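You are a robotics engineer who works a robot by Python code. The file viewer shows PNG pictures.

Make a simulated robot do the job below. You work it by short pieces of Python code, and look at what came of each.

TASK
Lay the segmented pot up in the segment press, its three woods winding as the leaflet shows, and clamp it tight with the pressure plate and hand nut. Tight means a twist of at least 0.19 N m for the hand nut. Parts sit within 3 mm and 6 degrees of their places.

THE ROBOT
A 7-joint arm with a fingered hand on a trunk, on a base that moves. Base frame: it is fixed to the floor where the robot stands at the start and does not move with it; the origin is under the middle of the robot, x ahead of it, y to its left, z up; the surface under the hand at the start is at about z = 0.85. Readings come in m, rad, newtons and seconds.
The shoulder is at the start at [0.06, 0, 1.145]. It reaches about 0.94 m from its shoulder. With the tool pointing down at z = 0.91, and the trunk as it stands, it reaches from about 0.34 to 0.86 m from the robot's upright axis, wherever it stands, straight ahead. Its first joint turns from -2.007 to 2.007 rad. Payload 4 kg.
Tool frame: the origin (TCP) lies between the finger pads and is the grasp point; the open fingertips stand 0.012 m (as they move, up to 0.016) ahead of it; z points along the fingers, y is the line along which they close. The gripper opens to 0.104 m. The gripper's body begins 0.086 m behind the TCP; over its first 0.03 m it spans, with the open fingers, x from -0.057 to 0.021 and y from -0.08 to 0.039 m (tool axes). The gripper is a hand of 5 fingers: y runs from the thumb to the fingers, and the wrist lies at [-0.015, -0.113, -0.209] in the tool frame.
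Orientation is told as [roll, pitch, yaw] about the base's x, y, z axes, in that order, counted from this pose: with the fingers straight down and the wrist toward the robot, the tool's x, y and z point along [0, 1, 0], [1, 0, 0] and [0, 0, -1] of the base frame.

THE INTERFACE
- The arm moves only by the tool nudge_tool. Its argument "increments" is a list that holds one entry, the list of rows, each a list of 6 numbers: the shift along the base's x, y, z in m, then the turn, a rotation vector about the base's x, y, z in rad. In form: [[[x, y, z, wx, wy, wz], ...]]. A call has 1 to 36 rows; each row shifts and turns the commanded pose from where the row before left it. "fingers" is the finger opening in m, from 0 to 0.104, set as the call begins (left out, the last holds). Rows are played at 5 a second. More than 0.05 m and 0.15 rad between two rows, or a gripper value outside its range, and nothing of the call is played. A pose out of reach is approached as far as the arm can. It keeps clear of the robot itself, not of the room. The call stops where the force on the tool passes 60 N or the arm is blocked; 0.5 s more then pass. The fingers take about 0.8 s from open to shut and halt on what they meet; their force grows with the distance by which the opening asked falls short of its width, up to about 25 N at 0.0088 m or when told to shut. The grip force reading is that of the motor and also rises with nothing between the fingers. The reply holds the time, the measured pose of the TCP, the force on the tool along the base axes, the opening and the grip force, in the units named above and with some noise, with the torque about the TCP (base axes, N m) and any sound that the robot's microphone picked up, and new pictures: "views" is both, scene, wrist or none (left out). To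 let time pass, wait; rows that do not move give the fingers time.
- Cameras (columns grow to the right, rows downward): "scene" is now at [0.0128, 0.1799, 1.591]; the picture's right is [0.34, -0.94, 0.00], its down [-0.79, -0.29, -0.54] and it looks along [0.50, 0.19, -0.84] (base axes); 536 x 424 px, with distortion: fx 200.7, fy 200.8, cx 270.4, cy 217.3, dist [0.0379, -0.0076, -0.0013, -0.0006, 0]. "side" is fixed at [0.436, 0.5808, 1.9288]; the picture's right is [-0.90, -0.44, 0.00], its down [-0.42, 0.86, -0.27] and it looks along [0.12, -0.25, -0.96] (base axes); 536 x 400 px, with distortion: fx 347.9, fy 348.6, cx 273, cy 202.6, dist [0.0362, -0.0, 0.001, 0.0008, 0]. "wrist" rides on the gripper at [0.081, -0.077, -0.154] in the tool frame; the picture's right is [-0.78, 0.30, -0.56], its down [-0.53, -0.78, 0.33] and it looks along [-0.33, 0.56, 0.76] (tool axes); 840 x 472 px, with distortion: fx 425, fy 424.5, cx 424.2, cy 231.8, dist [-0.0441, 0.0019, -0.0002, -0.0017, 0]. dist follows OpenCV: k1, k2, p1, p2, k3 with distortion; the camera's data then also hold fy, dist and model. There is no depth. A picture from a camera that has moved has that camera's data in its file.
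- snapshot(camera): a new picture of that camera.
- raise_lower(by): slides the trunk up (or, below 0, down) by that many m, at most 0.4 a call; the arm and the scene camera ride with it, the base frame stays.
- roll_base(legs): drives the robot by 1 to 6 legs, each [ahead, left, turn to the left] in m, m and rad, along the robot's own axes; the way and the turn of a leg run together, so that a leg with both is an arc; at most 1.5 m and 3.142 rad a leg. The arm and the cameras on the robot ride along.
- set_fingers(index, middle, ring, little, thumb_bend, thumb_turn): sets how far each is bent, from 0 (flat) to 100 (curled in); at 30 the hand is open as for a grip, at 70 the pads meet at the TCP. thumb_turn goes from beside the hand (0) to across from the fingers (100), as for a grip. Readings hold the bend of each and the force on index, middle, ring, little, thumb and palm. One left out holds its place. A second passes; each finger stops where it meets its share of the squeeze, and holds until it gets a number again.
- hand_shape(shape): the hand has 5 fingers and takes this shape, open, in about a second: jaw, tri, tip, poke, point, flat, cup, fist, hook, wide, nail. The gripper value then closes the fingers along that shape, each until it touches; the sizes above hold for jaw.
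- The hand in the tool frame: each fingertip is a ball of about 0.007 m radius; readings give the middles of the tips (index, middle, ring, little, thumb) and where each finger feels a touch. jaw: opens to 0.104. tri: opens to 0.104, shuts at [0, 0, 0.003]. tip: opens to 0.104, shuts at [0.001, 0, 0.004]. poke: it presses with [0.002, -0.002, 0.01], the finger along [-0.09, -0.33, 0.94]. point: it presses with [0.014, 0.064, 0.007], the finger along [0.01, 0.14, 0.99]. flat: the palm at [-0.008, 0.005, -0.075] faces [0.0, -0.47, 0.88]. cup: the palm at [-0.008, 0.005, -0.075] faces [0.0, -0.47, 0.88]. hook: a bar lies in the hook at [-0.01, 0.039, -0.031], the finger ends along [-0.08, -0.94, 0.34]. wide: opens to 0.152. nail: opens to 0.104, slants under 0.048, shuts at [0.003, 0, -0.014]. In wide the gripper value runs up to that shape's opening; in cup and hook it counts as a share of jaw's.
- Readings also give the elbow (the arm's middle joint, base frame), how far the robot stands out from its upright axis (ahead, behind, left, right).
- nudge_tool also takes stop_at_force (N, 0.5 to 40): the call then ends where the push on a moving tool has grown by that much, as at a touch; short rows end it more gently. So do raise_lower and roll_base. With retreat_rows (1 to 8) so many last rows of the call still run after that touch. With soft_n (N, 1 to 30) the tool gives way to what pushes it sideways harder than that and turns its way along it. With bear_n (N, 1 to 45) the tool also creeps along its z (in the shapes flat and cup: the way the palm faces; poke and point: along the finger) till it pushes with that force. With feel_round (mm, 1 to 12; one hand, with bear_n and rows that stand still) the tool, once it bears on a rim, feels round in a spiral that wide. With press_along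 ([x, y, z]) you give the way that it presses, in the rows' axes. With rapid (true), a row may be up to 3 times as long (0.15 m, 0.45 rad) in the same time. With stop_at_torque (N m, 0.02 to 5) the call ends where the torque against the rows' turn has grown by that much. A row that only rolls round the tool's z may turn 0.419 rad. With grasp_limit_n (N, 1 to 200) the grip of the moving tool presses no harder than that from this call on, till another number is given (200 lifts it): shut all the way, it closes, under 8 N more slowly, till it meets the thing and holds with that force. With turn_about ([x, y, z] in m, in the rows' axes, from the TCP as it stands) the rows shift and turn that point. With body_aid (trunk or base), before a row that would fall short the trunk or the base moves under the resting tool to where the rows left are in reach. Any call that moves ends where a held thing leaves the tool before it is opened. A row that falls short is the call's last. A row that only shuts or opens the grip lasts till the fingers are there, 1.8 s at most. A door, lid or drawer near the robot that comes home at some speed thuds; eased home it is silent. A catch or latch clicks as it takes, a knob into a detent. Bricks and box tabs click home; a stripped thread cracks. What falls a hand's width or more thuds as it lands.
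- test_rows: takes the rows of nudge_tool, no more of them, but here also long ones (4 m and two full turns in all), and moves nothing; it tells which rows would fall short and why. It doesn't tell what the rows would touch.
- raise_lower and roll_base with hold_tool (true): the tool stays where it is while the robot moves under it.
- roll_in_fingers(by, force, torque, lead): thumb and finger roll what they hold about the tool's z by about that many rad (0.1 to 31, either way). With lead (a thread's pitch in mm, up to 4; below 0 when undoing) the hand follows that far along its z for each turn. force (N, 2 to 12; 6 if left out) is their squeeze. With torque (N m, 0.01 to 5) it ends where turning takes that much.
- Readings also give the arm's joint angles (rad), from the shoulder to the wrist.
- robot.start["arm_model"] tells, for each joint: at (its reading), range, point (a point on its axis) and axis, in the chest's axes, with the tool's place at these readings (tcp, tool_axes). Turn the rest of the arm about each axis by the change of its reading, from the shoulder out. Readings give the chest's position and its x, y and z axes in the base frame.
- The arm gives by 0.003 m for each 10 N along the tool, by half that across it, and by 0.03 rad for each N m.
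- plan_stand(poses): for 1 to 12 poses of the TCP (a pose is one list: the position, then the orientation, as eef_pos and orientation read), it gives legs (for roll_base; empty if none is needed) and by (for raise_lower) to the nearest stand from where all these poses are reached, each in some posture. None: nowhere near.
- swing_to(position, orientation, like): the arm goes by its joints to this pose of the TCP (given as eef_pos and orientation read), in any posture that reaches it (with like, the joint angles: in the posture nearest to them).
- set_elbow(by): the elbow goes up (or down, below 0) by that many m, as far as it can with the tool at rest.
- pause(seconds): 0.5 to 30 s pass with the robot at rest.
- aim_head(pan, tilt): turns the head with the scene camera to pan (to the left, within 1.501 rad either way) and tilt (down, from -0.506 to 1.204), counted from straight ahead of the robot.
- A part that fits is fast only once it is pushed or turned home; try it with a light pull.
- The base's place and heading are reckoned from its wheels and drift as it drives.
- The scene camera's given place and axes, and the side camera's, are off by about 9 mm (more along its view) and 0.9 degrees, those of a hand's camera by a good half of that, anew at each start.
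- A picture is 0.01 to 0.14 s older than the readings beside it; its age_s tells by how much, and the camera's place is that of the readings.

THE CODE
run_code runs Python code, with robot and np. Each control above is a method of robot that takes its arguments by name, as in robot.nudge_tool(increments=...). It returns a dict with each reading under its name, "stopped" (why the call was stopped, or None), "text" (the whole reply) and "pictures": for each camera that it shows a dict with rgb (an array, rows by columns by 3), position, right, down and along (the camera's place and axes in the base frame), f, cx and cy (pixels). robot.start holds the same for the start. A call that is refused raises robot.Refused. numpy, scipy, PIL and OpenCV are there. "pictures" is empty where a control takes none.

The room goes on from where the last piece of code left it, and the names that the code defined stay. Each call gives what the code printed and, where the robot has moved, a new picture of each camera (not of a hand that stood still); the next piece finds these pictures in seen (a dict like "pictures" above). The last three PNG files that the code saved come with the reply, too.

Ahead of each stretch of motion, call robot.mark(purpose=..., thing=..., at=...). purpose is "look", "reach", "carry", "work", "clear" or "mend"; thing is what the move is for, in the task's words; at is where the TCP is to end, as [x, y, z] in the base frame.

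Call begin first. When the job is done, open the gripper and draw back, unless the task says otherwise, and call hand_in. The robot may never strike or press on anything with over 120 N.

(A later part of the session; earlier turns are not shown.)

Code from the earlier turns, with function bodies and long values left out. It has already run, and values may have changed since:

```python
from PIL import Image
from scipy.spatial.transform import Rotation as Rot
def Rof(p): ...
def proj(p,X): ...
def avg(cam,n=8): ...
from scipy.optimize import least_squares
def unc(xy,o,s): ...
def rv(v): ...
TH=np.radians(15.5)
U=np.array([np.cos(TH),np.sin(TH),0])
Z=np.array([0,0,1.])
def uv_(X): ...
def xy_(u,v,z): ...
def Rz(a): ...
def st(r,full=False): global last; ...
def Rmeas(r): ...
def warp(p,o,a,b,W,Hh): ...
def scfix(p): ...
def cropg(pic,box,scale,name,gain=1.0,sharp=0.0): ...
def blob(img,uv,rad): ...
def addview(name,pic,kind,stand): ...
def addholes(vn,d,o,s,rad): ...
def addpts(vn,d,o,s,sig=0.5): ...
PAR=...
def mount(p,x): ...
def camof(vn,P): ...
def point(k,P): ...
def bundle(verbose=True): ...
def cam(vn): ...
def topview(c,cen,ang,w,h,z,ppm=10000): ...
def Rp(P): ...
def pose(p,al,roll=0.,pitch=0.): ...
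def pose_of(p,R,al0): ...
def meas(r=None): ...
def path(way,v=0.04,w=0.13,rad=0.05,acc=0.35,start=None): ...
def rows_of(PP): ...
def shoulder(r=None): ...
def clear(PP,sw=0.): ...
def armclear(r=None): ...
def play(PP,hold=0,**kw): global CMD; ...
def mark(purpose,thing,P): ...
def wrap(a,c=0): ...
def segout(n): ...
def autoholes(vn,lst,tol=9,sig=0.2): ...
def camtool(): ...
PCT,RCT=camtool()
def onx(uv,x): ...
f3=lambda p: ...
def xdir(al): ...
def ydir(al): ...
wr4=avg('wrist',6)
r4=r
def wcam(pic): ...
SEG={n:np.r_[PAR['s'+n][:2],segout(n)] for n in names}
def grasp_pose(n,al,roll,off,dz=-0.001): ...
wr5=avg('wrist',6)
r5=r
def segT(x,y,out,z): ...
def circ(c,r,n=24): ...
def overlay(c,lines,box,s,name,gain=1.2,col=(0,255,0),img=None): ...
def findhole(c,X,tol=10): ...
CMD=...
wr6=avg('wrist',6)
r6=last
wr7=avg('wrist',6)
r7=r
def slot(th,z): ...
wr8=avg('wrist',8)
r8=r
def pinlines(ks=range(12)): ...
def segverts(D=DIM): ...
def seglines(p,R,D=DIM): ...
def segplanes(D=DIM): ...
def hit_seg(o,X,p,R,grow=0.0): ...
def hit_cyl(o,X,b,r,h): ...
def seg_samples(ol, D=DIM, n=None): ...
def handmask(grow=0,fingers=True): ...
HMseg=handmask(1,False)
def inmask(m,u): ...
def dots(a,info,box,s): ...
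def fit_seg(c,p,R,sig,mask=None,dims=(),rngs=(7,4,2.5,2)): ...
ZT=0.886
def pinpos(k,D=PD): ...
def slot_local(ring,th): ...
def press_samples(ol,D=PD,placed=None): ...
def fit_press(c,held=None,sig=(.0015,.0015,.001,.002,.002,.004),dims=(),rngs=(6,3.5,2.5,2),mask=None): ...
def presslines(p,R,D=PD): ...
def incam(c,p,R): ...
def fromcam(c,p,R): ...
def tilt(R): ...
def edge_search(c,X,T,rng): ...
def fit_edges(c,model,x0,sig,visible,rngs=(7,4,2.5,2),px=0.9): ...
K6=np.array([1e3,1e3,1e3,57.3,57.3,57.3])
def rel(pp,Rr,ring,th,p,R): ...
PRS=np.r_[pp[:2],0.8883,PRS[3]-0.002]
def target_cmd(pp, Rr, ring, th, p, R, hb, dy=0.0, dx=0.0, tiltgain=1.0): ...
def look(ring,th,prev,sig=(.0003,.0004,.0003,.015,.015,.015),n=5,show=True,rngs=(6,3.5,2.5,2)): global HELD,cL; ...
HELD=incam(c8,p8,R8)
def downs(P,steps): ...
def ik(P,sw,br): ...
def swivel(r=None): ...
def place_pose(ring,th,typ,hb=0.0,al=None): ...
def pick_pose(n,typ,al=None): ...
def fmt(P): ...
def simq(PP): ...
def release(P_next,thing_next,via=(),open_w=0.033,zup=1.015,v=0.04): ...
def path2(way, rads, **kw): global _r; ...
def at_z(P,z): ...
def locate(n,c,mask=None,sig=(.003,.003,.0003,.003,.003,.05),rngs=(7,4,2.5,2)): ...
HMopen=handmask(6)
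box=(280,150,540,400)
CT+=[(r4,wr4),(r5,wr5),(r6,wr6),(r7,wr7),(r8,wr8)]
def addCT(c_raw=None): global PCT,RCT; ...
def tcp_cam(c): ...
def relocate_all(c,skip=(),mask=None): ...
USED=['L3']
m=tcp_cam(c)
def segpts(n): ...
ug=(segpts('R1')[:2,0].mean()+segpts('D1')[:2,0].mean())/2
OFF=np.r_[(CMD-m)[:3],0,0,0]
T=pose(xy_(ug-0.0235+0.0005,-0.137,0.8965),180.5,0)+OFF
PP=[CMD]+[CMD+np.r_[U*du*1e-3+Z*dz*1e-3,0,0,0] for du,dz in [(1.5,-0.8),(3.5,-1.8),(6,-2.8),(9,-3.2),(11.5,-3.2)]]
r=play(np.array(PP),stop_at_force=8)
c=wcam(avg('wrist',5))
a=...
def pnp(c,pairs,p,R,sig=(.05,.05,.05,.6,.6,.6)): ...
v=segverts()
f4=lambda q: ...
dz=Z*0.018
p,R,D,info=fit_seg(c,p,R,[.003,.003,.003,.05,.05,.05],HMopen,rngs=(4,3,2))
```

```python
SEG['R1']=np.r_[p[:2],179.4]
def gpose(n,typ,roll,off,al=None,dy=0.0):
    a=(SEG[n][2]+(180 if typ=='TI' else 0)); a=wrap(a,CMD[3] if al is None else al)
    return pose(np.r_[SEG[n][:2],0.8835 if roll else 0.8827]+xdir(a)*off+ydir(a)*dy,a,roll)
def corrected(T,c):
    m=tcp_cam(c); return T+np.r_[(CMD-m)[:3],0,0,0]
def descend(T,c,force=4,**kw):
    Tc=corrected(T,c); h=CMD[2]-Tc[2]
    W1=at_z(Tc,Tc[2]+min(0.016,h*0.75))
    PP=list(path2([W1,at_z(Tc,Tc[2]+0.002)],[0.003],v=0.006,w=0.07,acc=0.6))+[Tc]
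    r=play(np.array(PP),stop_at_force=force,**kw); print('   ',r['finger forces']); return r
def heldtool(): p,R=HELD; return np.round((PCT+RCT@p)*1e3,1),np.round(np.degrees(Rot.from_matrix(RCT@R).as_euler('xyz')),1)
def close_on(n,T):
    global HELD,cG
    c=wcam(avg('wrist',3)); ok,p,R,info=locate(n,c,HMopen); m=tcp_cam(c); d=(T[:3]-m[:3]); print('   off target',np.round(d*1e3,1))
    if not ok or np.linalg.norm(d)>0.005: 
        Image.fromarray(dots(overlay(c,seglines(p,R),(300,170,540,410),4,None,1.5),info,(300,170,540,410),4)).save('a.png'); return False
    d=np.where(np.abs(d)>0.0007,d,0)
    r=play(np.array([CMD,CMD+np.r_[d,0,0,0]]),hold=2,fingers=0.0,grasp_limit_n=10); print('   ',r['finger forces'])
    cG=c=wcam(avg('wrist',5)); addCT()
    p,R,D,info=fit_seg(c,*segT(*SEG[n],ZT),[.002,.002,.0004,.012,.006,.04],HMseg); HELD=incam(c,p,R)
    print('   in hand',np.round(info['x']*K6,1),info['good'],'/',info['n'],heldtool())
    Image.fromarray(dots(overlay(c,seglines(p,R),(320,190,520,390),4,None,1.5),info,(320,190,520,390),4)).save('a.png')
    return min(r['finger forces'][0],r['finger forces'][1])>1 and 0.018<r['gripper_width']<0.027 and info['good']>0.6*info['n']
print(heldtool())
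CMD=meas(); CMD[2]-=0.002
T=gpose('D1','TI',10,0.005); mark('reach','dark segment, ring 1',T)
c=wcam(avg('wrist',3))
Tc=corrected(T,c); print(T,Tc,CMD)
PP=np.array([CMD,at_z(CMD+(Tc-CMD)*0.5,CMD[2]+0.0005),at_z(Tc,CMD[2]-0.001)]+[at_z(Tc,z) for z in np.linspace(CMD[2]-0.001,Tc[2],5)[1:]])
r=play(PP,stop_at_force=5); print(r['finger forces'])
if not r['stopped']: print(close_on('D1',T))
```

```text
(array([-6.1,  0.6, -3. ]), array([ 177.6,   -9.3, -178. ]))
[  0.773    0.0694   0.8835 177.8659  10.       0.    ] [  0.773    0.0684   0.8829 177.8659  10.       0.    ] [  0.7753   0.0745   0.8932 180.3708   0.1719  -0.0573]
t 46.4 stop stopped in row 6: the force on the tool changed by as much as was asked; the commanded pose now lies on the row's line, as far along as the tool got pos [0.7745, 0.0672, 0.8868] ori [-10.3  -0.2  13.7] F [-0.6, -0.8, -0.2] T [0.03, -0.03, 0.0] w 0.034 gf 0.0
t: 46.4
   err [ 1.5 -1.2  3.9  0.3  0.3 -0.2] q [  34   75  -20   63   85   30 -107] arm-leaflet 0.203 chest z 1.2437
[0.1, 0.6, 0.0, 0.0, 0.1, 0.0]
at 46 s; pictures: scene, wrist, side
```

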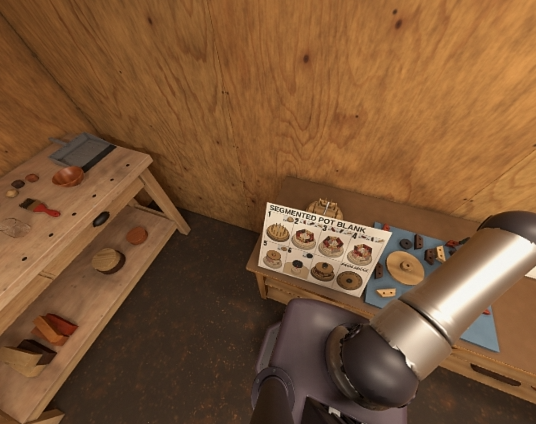

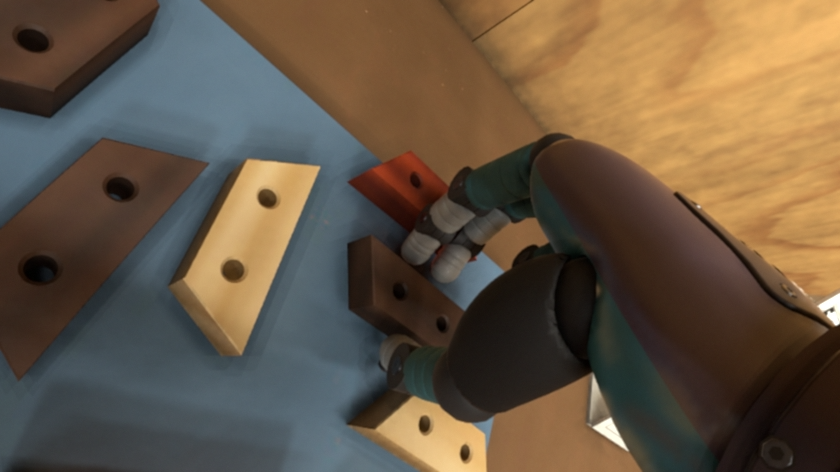

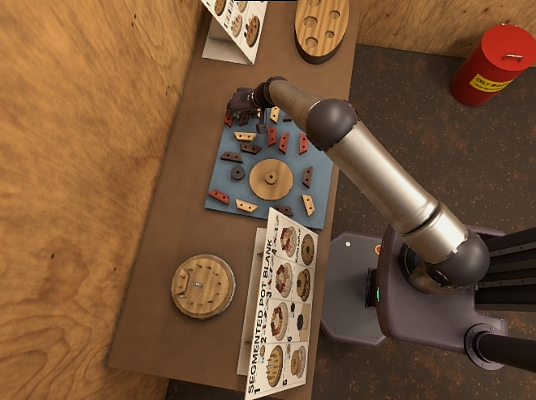

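```python
print(last['text'])
c=wcam(avg('wrist',5)); box=(300,120,540,400); a=None
for n in ('D1','R1','L1'):
    ok,p,R,info=locate(n,c,HMopen,rngs=(8,5,3,2)); a=dots(overlay(c,seglines(p,R),box,4,None,1.6,img=a),info,box,4)
Image.fromarray(a).save('a.png'); print(segpts('R1'),segpts('D1'))
m=tcp_cam(c); print(uv_(m[:3]),uv_(m[:3]+np.array(last['fingertips'])@Rp(m).T),[uv_(m[:3]+Rp(m)@t) for t in last.get('touch') or [] if t])
```

```text
t: 46.4
eef_pos: [0.7745, 0.0672, 0.8868]
orientation: [-0.18, -0.003, 0.239]
contact_force: [-0.6, -0.8, -0.2]
torque: [0.03, -0.03, 0.0]
gripper_width: 0.034
gripper_force: 0.0
shape: tri
bend: [57.0, 57.0, 95.0, 96.0, 56.0, 100.0]
finger forces: [0.1, 0.6, 0.0, 0.0, 0.1, 0.0]
fingertips: [[0.009, 0.0251, 0.0046], [-0.0091, 0.0244, 0.0052], [-0.0242, -0.0074, -0.057], [-0.0371, -0.008, -0.062], [0.0004, -0.0238, 0.0036]]
touch: [-, [-0.0068, 0.0395, 0.001], -, -, -]
joint angles: [0.586, 1.302, -0.342, 1.098, 1.484, 0.515, -1.874]
elbow: [0.4698, 0.2354, 1.3362]
joints allow a turn about the tool's z of: [2.269, -0.873]
trunk travel left (down, up): [-0.824, 0.166]
robot x, y, heading: [0.0877, 0.3202, 0.271]
stands out: [0.652, 0.276, 0.276, 0.477]
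chest position: [0.0924, 0.3216, 1.2437]
chest axes: [[0.9631, 0.2692, -0.0017], [-0.2692, 0.9631, 0.0007], [0.0018, -0.0003, 1.0]]
head pan, tilt: [0.351, 1.002]
stopped in row 6: the force on the tool changed by as much as was asked; the commanded pose now lies on the row's line, as far along as the tool got
D1 moved [-0.1 -1.1 -0.3] 60 / 66 OK
R1 moved [ 2.2 -0.9  0.4] 52 / 63 OK
L1 moved [-1.5 -0.  -0. ] 56 / 73 OK
[[ 0.8035 -0.1705]
 [ 0.8037 -0.096 ]
 [ 0.8285 -0.1105]
 [ 0.8284 -0.1562]] [[ 0.7775 -0.109 ]
 [ 0.7743 -0.1834]
 [ 0.7501 -0.168 ]
 [ 0.752  -0.1223]]
[ 0.7637 -0.1422  0.8866] [[ 0.7891 -0.135   0.8804]
 [ 0.7878 -0.1529  0.8831]
 [ 0.7559 -0.1556  0.947 ]
 [ 0.7549 -0.1674  0.9542]
 [ 0.7399 -0.1416  0.883 ]] [array([ 0.803 , -0.1504,  0.8868])]
at 46 s; pictures: a.png
```

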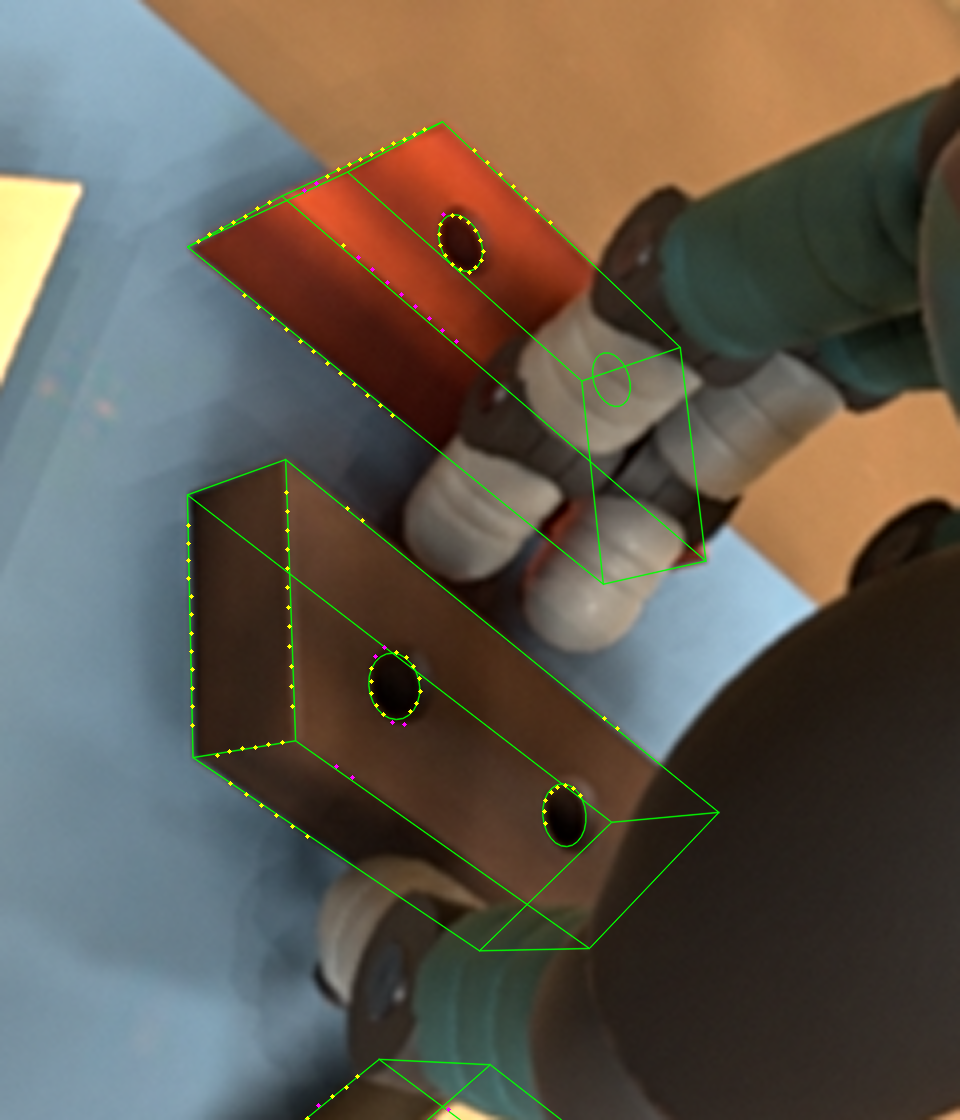

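```python
T=gpose('D1','TI',10,0.005,dy=-0.003); Tc=corrected(T,c); print(Tc-CMD)
PP=np.array([CMD,at_z(Tc,CMD[2]-0.0005),at_z(Tc,(CMD[2]+Tc[2])/2-0.0003),Tc])
r=play(PP,stop_at_force=5); print(r['finger forces'])
if not r['stopped']: print(close_on('D1',gpose('D1','TI',10,0.005,dy=-0.002)))
```

```text
[-0.0039  0.0006 -0.0031 -0.5828 -0.3132  0.1747]
t 47.4 stop None pos [0.7721, 0.069, 0.8839] ori [-9.6  0.2 13.1] F [0.6, -0.3, -0.3] T [-0.02, 0.0, 0.03] w 0.033 gf 0.1
   err [ 1.5  1.2  0.2  0.1 -0.4  0.2] q [  34   75  -19   63   85   29 -107] arm-leaflet 0.204 chest z 1.2438
[0.0, 0.2, 0.0, 0.0, 0.1, 0.0]
D1 moved [ 0.5  1.7 -0. ] 50 / 57 OK
   off target [-0.1 -1.1  1.6]
t 48.7 stop None pos [0.7704, 0.0673, 0.8852] ori [-9.6  0.2 13.1] F [-0.6, -0.9, 0.4] T [-0.01, -0.01, -0.03] w 0.0202 gf 10.0
   err [-0.2  0.6 -0.1  0.1 -0.4  0.2] q [  34   74  -20   63   85   30 -107] arm-leaflet 0.204 chest z 1.2438
    [4.3, 4.8, 0.0, 0.1, 9.2, 0.0]
   in hand [ 2.7 -2.8  0.4 -0.2 -0.1 -0.5] 73 / 87 (array([-4.9,  0.9, -0.5]), array([ 179.9,   -9.5, -179.4]))
True
at 49 s; pictures: scene, wrist, side, a.png
```

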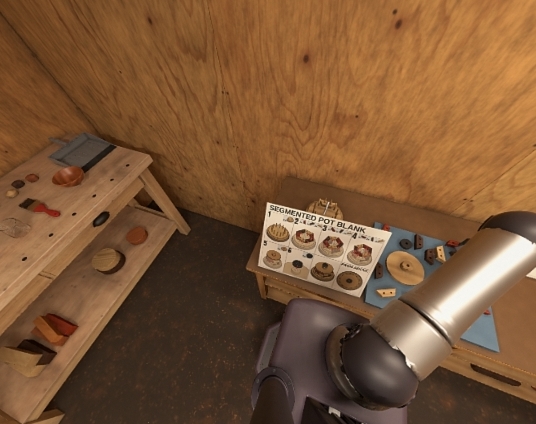

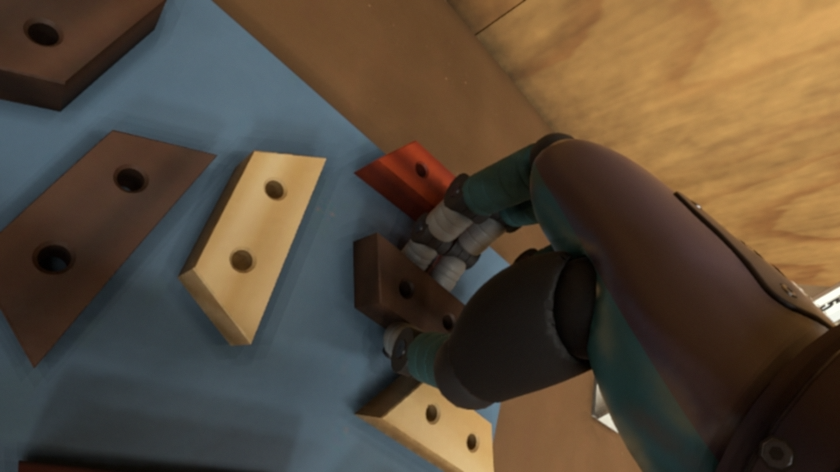

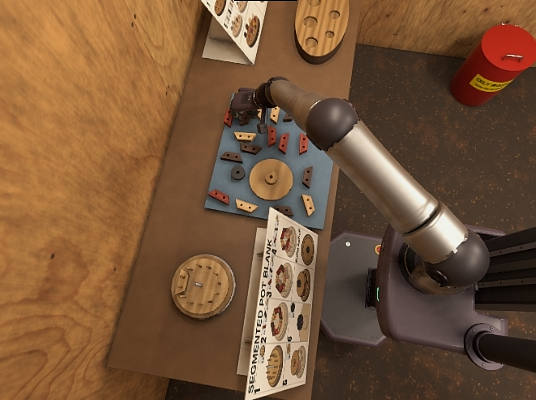

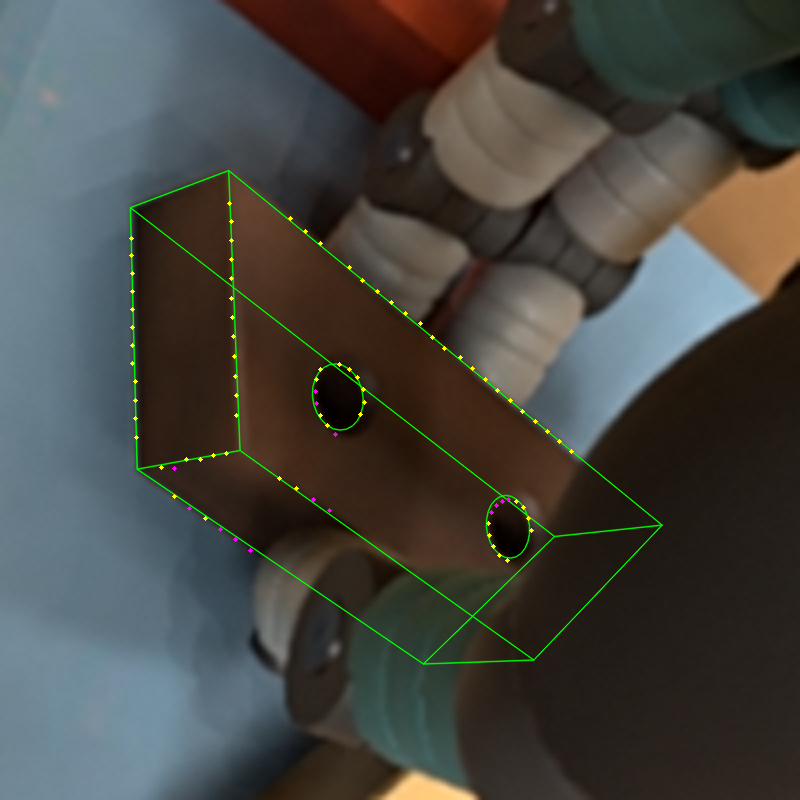

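```python
for r_,w_ in CT:
    q=mount(w_,PAR['wrist']); R=Rof(q)@RCT.T; p=q['position']-R@PCT
    print(np.round((p-r_['eef_pos'])*1e3,1),np.round(np.degrees(Rot.from_matrix(R@Rmeas(r_).T).as_rotvec()),2))
print(last['touch'],last['fingertips'],heldtool())
p,R=fromcam(cG,*HELD)
for sg in ([.003,.003,.003,.012,.006,.04],[.003,.003,.003,.03,.03,.04]):
    p_,R_,D,info=fit_seg(cG,p,R,sg,HMseg,rngs=(4,3,2)); print(info['x']*K6,info['sd']*K6,info['good'],info['n'])
print(r7['touch'],r8['touch'],r8['fingertips'])
```

```text
[ 0.   0.2 -0.3] [-0.07 -0.05 -0.05]
[ 0.5 -0.1 -0.2] [-0.05 -0.08  0.  ]
[-0.3 -0.6 -0.3] [ 0.1  -0.07  0.16]
[-0.2 -0.4  0.1] [-0.04  0.06 -0.13]
[-0.2 -1.   0.4] [-0.1  -0.02  0.07]
[-0.2  0.2 -0.3] [-0.05  0.04 -0.  ]
[-0.9  0.7 -1.5] [ 0.06  0.14 -0.07]
[-0.3  0.6 -0.3] [0.02 0.07 0.  ]
[1.3 0.6 1.2] [ 0.01 -0.08  0.04]
[0.1 0.2 1.2] [ 0.06  0.04 -0.07]
[ 0.1 -0.8 -0.2] [-0.04 -0.04  0.02]
[[0.0094, 0.0115, 0.0046], [-0.0088, 0.0123, 0.0037], None, None, [0.0, -0.0124, 0.0032]] [[0.0077, 0.0167, 0.004], [-0.0075, 0.0172, 0.0042], [-0.0257, -0.0072, -0.0585], [-0.0354, -0.0085, -0.0648], [-0.0004, -0.018, 0.0036]] (array([-4.9,  0.9, -0.5]), array([ 179.9,   -9.5, -179.4]))
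[-0.8697 -1.0267  1.6058 -0.0535 -0.1697 -0.4388] [0.3533 0.3242 0.5394 0.4842 0.2861 0.3181] 81 87
[-0.7398 -0.9711  1.5211 -0.3561 -0.6701 -0.7282] [0.3633 0.3208 0.5375 0.6427 0.5063 0.4127] 81 87
[[0.0088, 0.0117, 0.0032], [-0.008, 0.0122, 0.0041], None, None, [-0.0004, -0.0134, 0.0029]] [[0.009, 0.0121, 0.0038], [-0.0085, 0.0113, 0.0036], None, None, [0.0001, -0.0132, 0.0032]] [[0.0079, 0.0157, 0.0041], [-0.0093, 0.0161, 0.0038], [-0.0266, -0.0044, -0.0652], [-0.0368, -0.0061, -0.0713], [-0.0003, -0.0191, 0.0027]]
at 49 s; pictures: none, as the robot has not moved
```

```python
HELD=incam(cG,p_,R@rv(info['x'][3:]*0.5)); print(heldtool())
def hover_pose(ring,th,al,hb=0.060):
    ph,Rh=HELD; pt=PCT+RCT@ph; Rt=RCT@Rh
    ps,Rs=slot_local(ring,th); Rs=Rz(PRS[3])@Rs; ps=PRS[:3]+Rz(PRS[3])@(ps*[1,1,0])+Z*(hb+0.018)
    R=Rs@Rt.T; return pose_of(ps-R@pt,R,al)
def carry(ring,th,al,thing,via=None,dry=False,lift=0.075):
    Hv=hover_pose(ring,th,al); Hv[2]-=0.001
    A_=at_z(CMD,CMD[2]+lift+0.02); top=at_z(Hv,1.035)
    mid=(A_+top)/2; mid[:3]=xy_(max(0.80,uv_(mid[:3])[0]),0.16,1.04) if via is None else via
    f=np.linalg.norm(mid[:2]-A_[:2])/(np.linalg.norm(mid[:2]-A_[:2])+np.linalg.norm(mid[:2]-top[:2])); mid[3:]=A_[3:]+(top[3:]-A_[3:])*min(1,f*1.15)
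    PP=path2([A_,mid,top,Hv],[(0.05,0.06),0.1,(0.05,0.025)],acc=0.25)
    s=simq(PP) if len(PP)<=37 else 'too long'; print(len(PP),'clear',clear(PP),clear(PP,0.6),clear(PP,-0.6),s)
    if dry or not s.startswith('every'): return PP
    mark('carry',thing,at_z(Hv,0.905+0.018*(ring-1)))
    r=play(PP); print('   ',r['finger forces'],'swivel',round(swivel()))
    return look(ring,th,HELD,sig=(.0006,.001,.0007,.035,.03,.03))
USED.append('D1')
L=carry(1,60,240,'dark segment, ring 1'); print(heldtool())
```

```text
(array([-4.4, -0. , -2.2]), array([ 179.6,   -9.2, -179. ]))
23 clear [ 0.041  0.595 27.226] [ 0.041  0.595 18.324] [ 0.041  0.595 51.477] every row is in reach
t 53.8 stop None pos [0.6476, 0.6702, 0.9624] ori [-8.8  0.2 76.2] F [0.2, -0.3, 0.0] T [-0.01, 0.01, -0.01] w 0.018 gf 10.0
   err [ 0.8  3.4 -0.1 -0.1 -0.4  0.4] q [ -11   55   -1   86   73   24 -118] arm-leaflet 0.098 chest z 1.2443
    [4.6, 5.1, 0.0, 0.1, 9.7, 0.0] swivel 1
held [ 0.3 -0.8 -0.1 -0.   1.2  1.1] 72 / 83 | press [-2.07  0.01  0.31 -0.01 -0.03 -0.05] 216 / 244 | off [-0.28  1.52 58.7 ] ang [-0.42  1.57  1.  ]
(array([-4.7, -0.8, -2. ]), array([179.8, -10.4, 179.9]))
at 54 s; pictures: scene, wrist, side, a.png
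```

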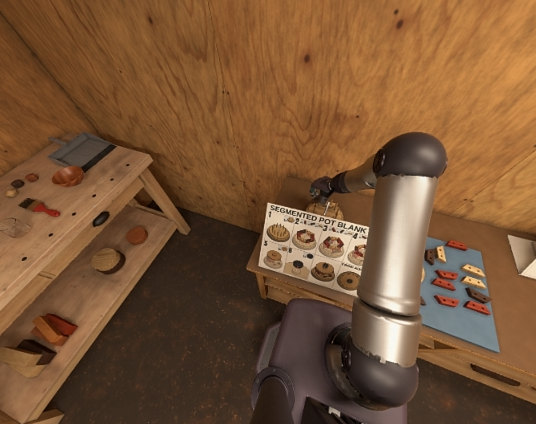

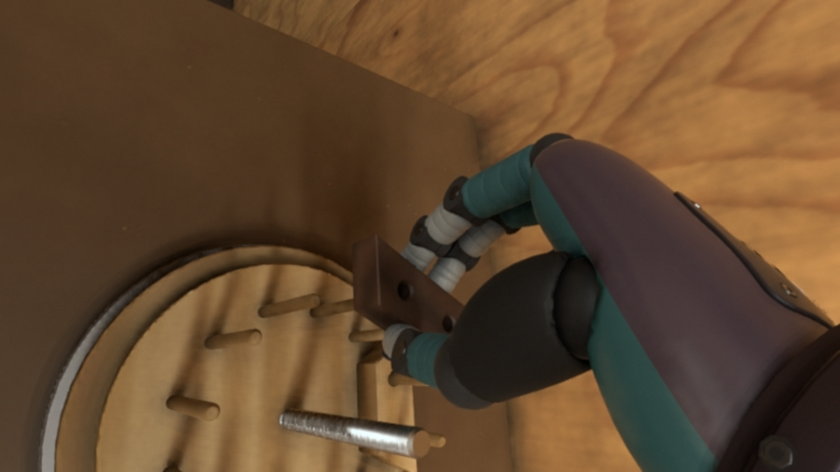

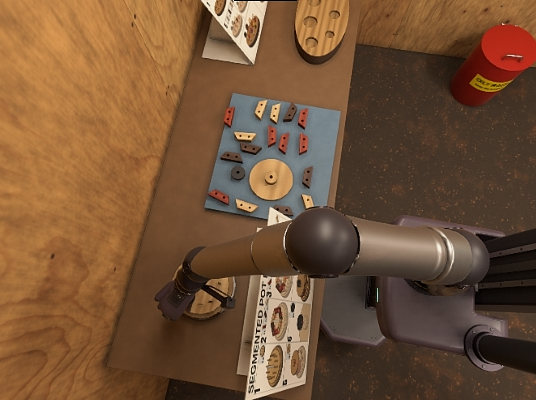

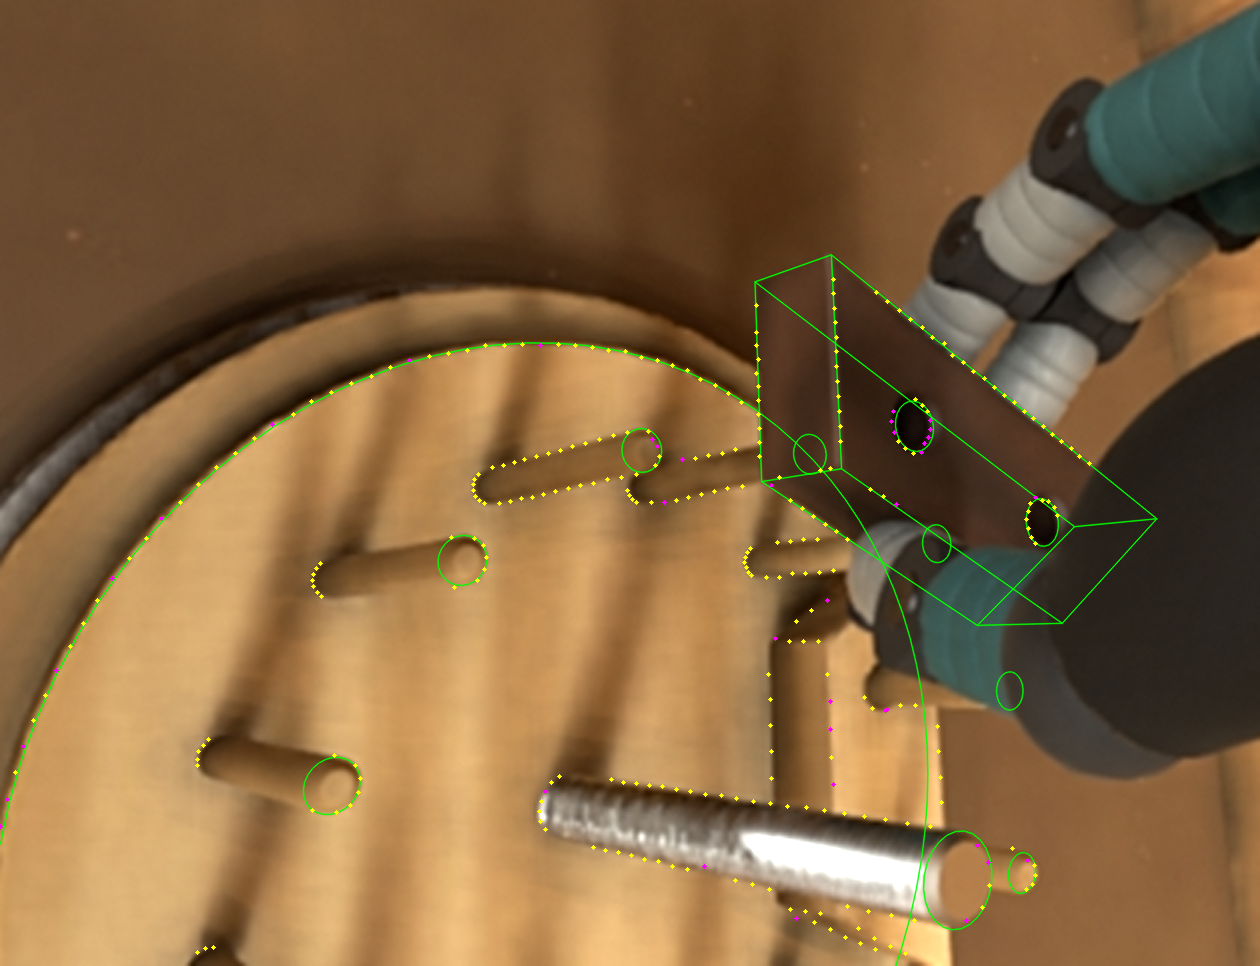

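```python
print(last['fingertips'],last['touch'])
def insert(ring,th,L,end,force=4.5,dy=0.0,dx=0.0,tg=0.5):
    h0=min(L[4][2]*1e-3-0.001,0.0575); T1=target_cmd(L[0],L[1],ring,th,L[2],L[3],h0,tiltgain=tg,dy=dy,dx=dx); print('   corr',np.round((T1-CMD)*[1e3,1e3,1e3,1,1,1],1))
    seat=0.018*(ring-1); hs=[]; h=h0; tgt=seat+end
    while h>tgt+1e-4:
        if h>0.0495: s=0.0016
        elif seat+0.0145<h<seat+0.0235 : s=0.0025
        elif h-tgt<0.004: s=0.002
        else: s=min(0.0048,max(h-tgt-0.002,0.002)) if h<=seat+0.0145 else min(0.0048,max(h-seat-0.021,0.0025))
        s=min(s,h-tgt); hs.append(s); h-=s
    PP=[CMD,(CMD+T1)/2]+downs(T1,hs)
    r=play(np.array(PP),stop_at_force=force); print('   ',r['finger forces'],r.get('touch'))
    return look(ring,th,HELD)
L=insert(1,60,L,0.005)
```

```text
[[0.008, 0.0156, 0.0038], [-0.0092, 0.016, 0.0039], [-0.0248, -0.0051, -0.0661], [-0.0373, -0.0057, -0.0715], [0.0004, -0.0184, 0.003]] [[0.0092, 0.0123, 0.004], [-0.0086, 0.0107, 0.0037], None, None, [0.001, -0.0143, 0.0028]]
   corr [-0.3 -1.5 -1.2 -1.   0.8 -0.2]
t 58.0 stop stopped in row 18: the force on the tool changed by as much as was asked; the commanded pose now lies on the row's line, as far along as the tool got pos [0.646, 0.6684, 0.9215] ori [-9.6  0.  75.3] F [-2.0, 1.5, 1.2] T [0.02, -0.02, 0.02] w 0.018 gf 10.6
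t: 58.0
   err [-0.5  3.2 12.8  0.1 -0.4  0.4] q [  -8   60    4   86   81   19 -129] arm-leaflet 0.071 chest z 1.2423
    [4.9, 6.0, 0.0, 0.0, 10.3, 0.0] [[0.0092, 0.0121, 0.0043], [-0.009, 0.0102, 0.0041], None, None, [0.0004, -0.0138, 0.0028]]
held [-0.2  0.3  0.  -0.  -0.9  0.5] 52 / 77 | press [-0.85 -0.07 -0.41 -0.01 -0.02 -0.12] 158 / 188 | off [-0.    0.03 17.92] ang [-0.14 -0.14  0.61]
at 58 s; pictures: scene, wrist, side, a.png
```

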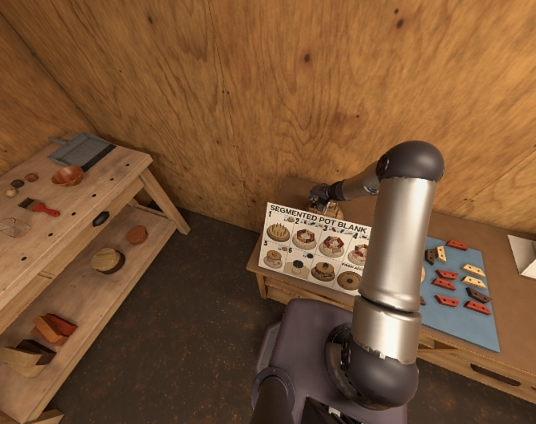

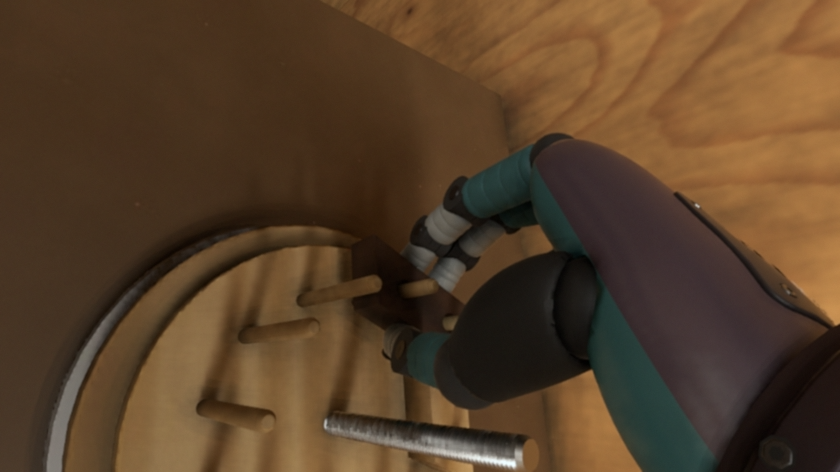

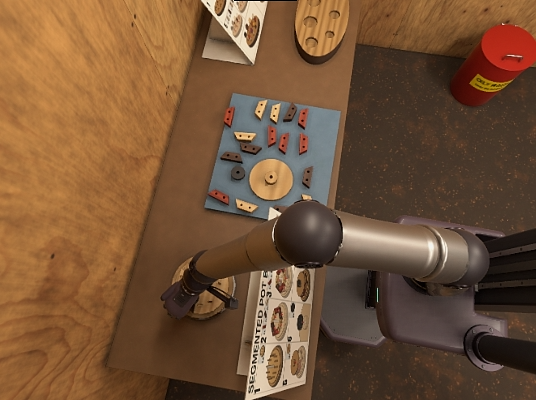

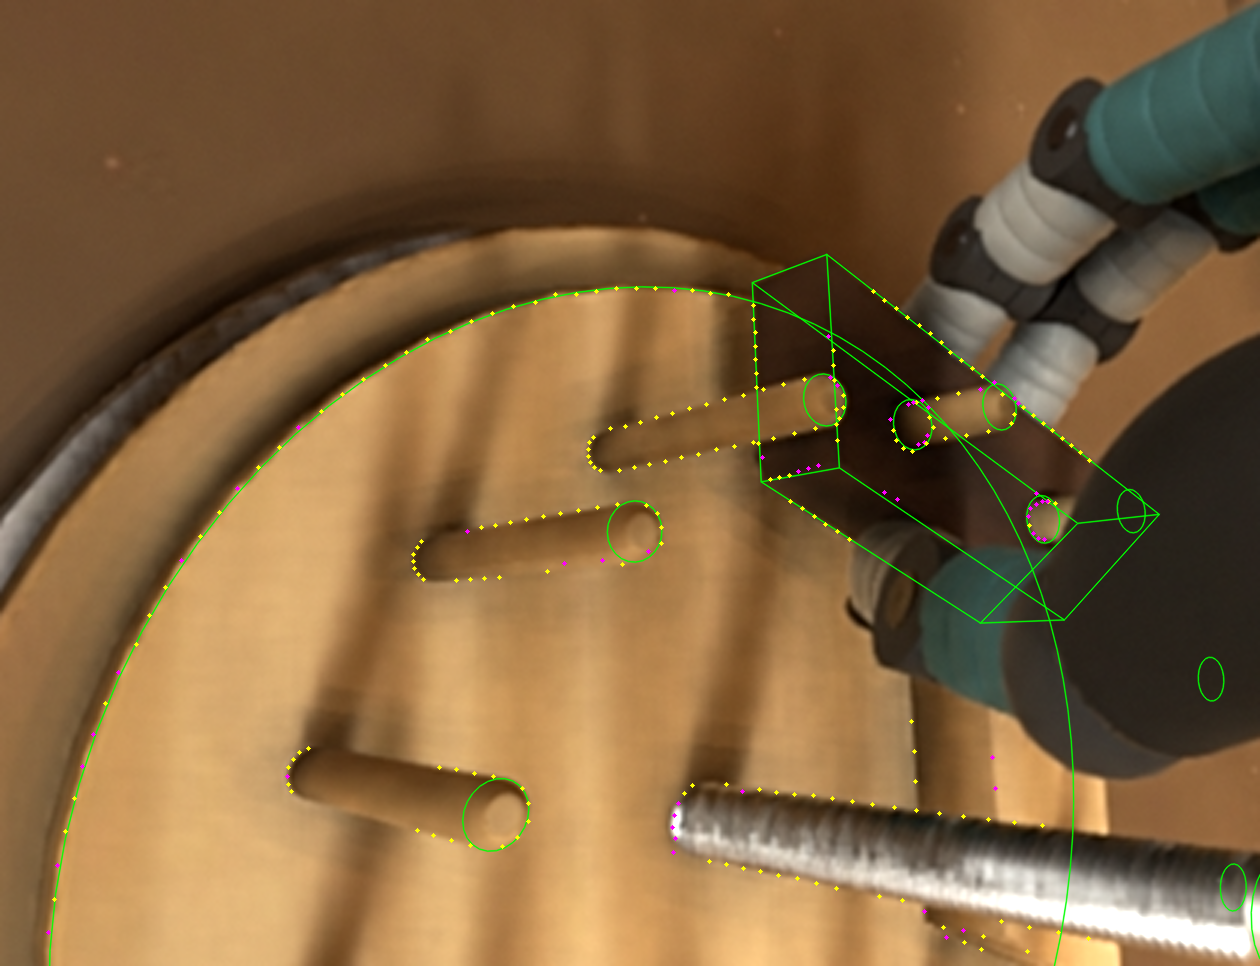

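```python
def slotaxes(th): ps,Rs=slot_local(1,th); return Rz(PRS[3])@Rs
Rs=slotaxes(60); d=Rs@[-0.0013,0.0004,0]; print(Rs.T@np.array(last['contact_force']))
T1=CMD+np.r_[d,0,0,0]
r=play(np.array([CMD,T1]+downs(T1,[0.0008,0.0015,0.002,0.003,0.003,0.002])[1:]),stop_at_force=5); print(r['finger forces'],Rs.T@np.array(last['contact_force']))
L=look(1,60,HELD)
```

```text
[-2.3142  0.9458  1.2   ]
t 59.5 stop stopped in row 5: the force on the tool changed by as much as was asked; the commanded pose now lies on the row's line, as far along as the tool got pos [0.6456, 0.6681, 0.9212] ori [-9.6  0.  75.3] F [0.6, 2.5, 1.1] T [0.01, -0.01, -0.01] w 0.0181 gf 9.8
t: 59.5
   err [ 0.8 -1.  12.   0.   0.  -0. ] q [  -8   60    5   86   81   19 -129] arm-leaflet 0.071 chest z 1.2423
[5.6, 6.5, 0.0, 0.0, 9.5, 0.0] [-0.0513  2.5705  1.1   ]
held [ 0.1  0.3  0.2 -0.3 -0.4  0.5] 45 / 75 | press [-1.61  0.51  0.06 -0.03 -0.02 -0.08] 157 / 185 | off [-0.24 -0.09 18.03] ang [-0.39 -0.58  1.12]
at 60 s; pictures: scene, wrist, side, a.png
```

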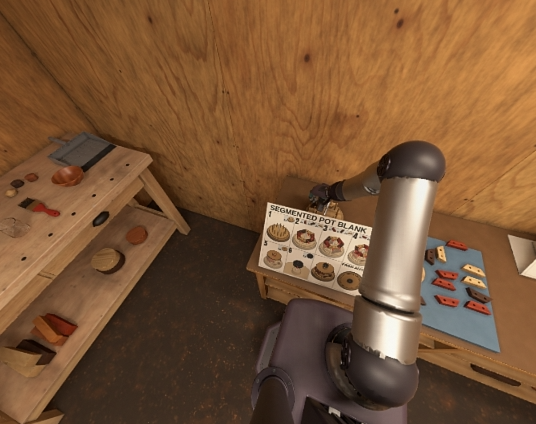

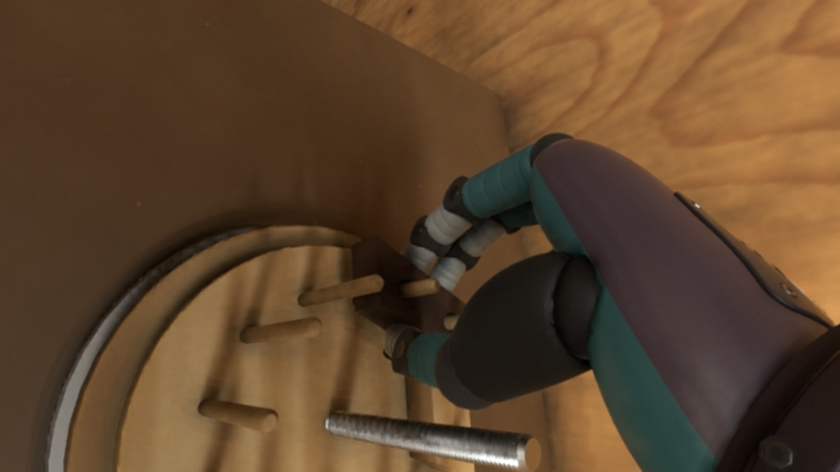

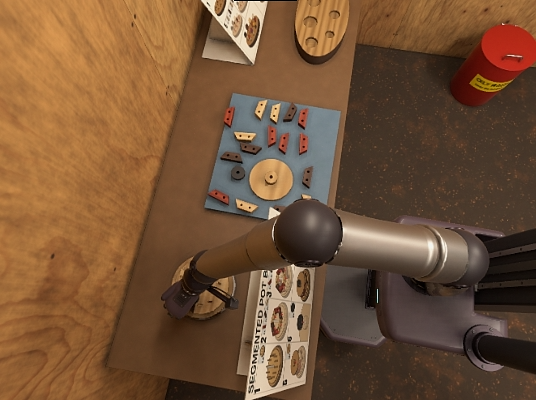

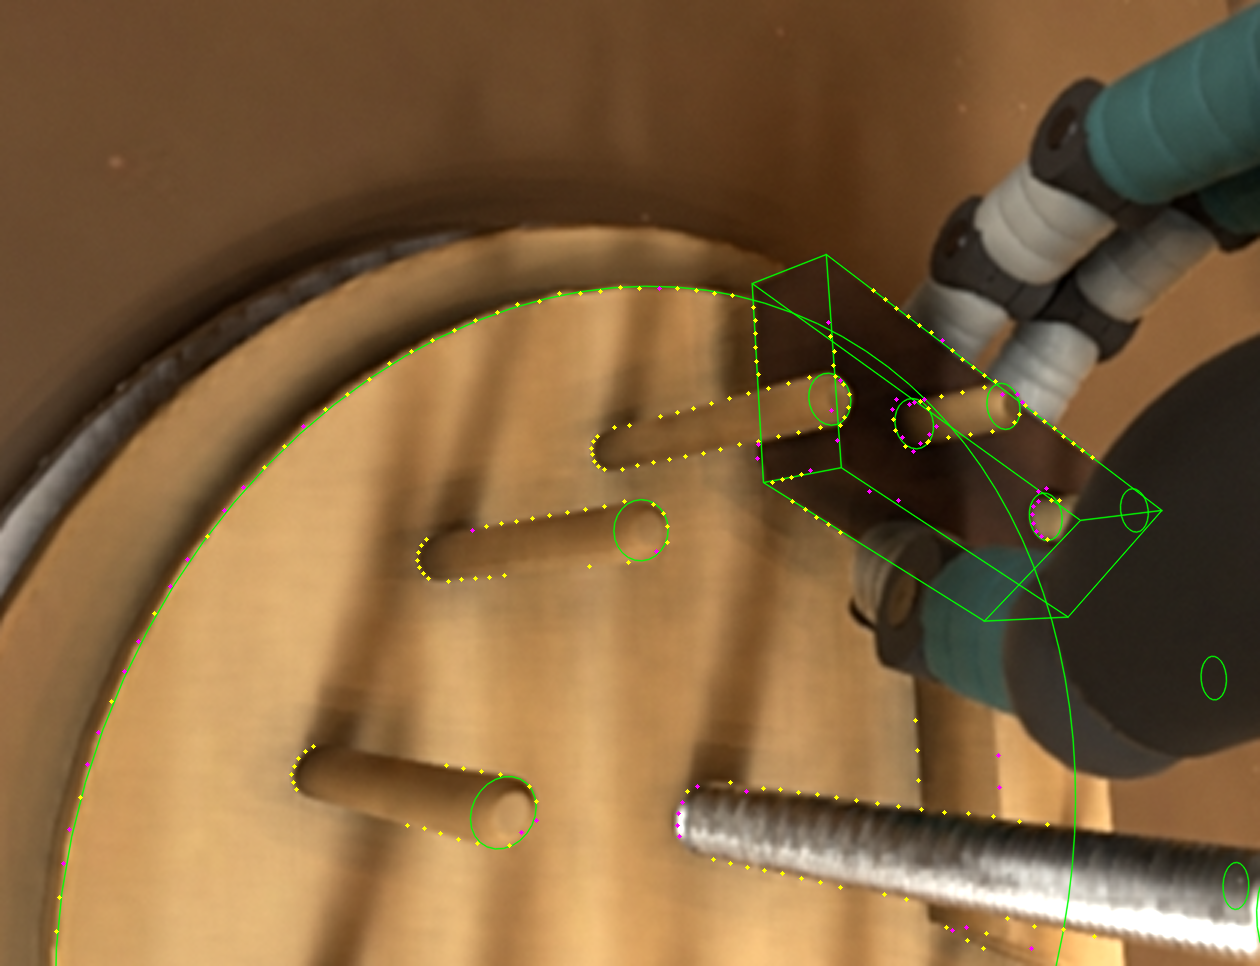

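```python
d=Rs@[-0.0003,0.0022,0]+Z*0.0005
T1=CMD+np.r_[d,0,0,0]
r=play(np.array([CMD,T1]+downs(T1,[0.0004,0.0012,0.002,0.003,0.003,0.003])[1:]),stop_at_force=6); print(r['finger forces'],Rs.T@np.array(last['contact_force']))
L=look(1,60,HELD)
```

```text
t 61.2 stop stopped in row 6: the force on the tool changed by as much as was asked; the commanded pose now lies on the row's line, as far along as the tool got pos [0.6451, 0.6693, 0.9191] ori [-9.7 -0.1 75.3] F [-0.4, -1.8, 1.3] T [-0.02, 0.01, 0.0] w 0.0181 gf 9.9
t: 61.2
   err [-0.8 -1.  10.  -0.   0.1 -0.1] q [  -8   60    5   86   81   18 -129] arm-leaflet 0.069 chest z 1.2423
[4.4, 5.1, 0.0, 0.0, 11.6, 0.1] [ 0.0679 -1.8427  1.3   ]
held [ 0.3 -0.6 -0.  -0.5  0.   0. ] 54 / 73 | press [-2.43 -0.24 -0.25 -0.02 -0.01 -0.16] 154 / 182 | off [-0.15  0.24 17.72] ang [-0.99 -0.54  1.1 ]
at 61 s; pictures: scene, wrist, side, a.png
```

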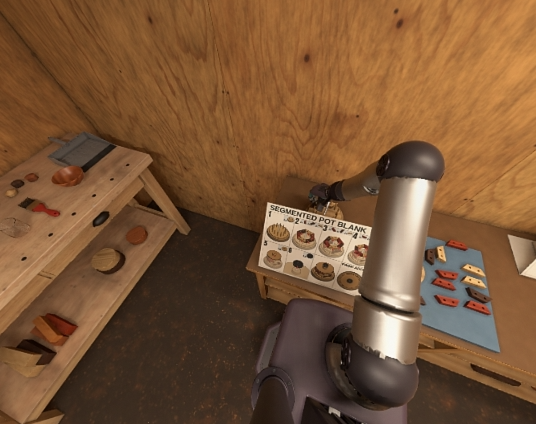

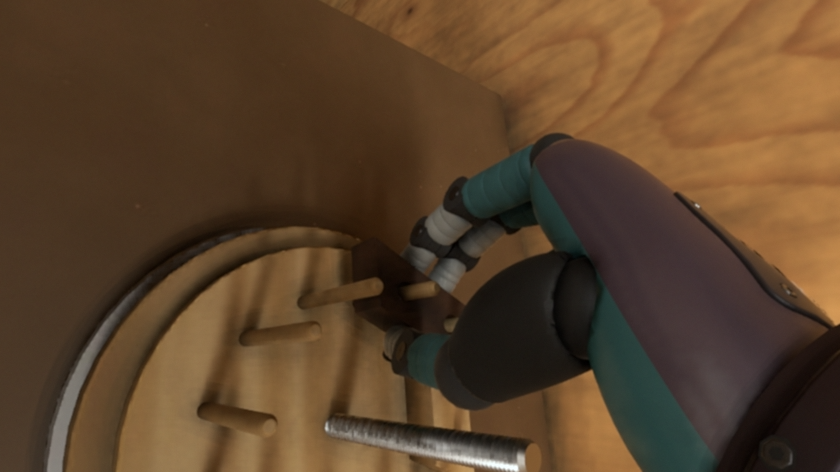

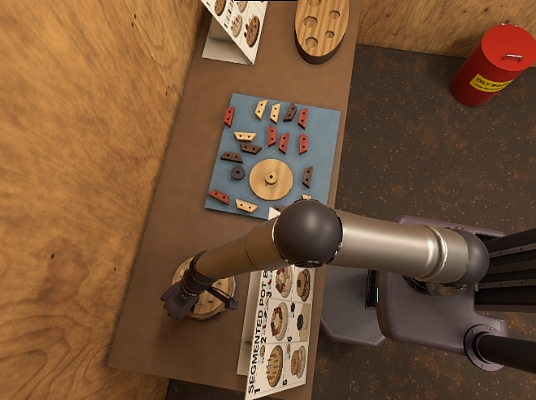

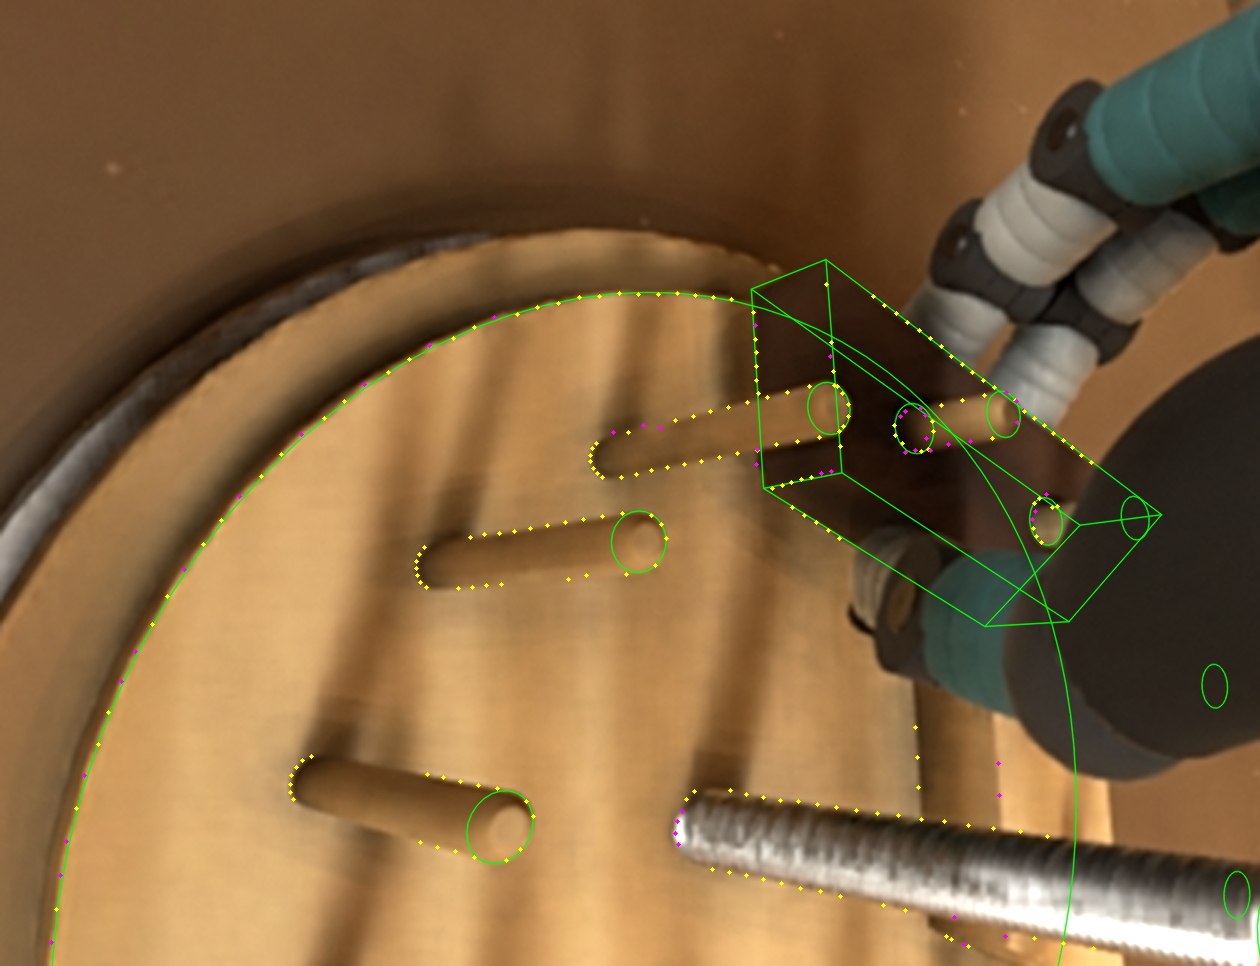

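```python
def shifted(P,Rs,d,ang=(0,0,0)): return pose_of(P[:3]+Rs@np.array(d),rv(Rs@np.radians(ang))@Rp(P),P[3])
T1=shifted(CMD,Rs,[-0.0018,-0.0002,0.0006],(1.2,1.0,0))
r=play(np.array([CMD,T1,T1]+downs(T1,[0.0006,0.0012,0.002,0.003,0.003,0.003])[1:]),stop_at_force=8); print(r['finger forces'],Rs.T@np.array(last['contact_force']))
L=look(1,60,HELD)
```

```text
t 63.5 stop stopped in row 8: the force on the tool changed by as much as was asked; the commanded pose now lies on the row's line, as far along as the tool got pos [0.6442, 0.6689, 0.9131] ori [-8.8 -1.2 75.5] F [0.0, -2.4, -1.0] T [-0.02, 0.03, 0.0] w 0.0175 gf 9.8
t: 63.5
   err [ 0.9 -0.7  6.2  0.2  0.1  0.1] q [  -6   61    7   86   83   19 -132] arm-leaflet 0.066 chest z 1.2423
[4.7, 4.1, 0.1, 0.0, 10.7, 0.0] [ 0.6066 -2.3221 -1.    ]
held [-0.3 -0.2 -0.2 -0.2 -0.3  0.1] 21 / 32 | press [-2.21  0.33  0.11  0.01  0.03 -0.1 ] 149 / 173 | off [-2.3   0.56 10.16] ang [-0.04 -0.06  1.19]
at 64 s; pictures: scene, wrist, side, a.png
```

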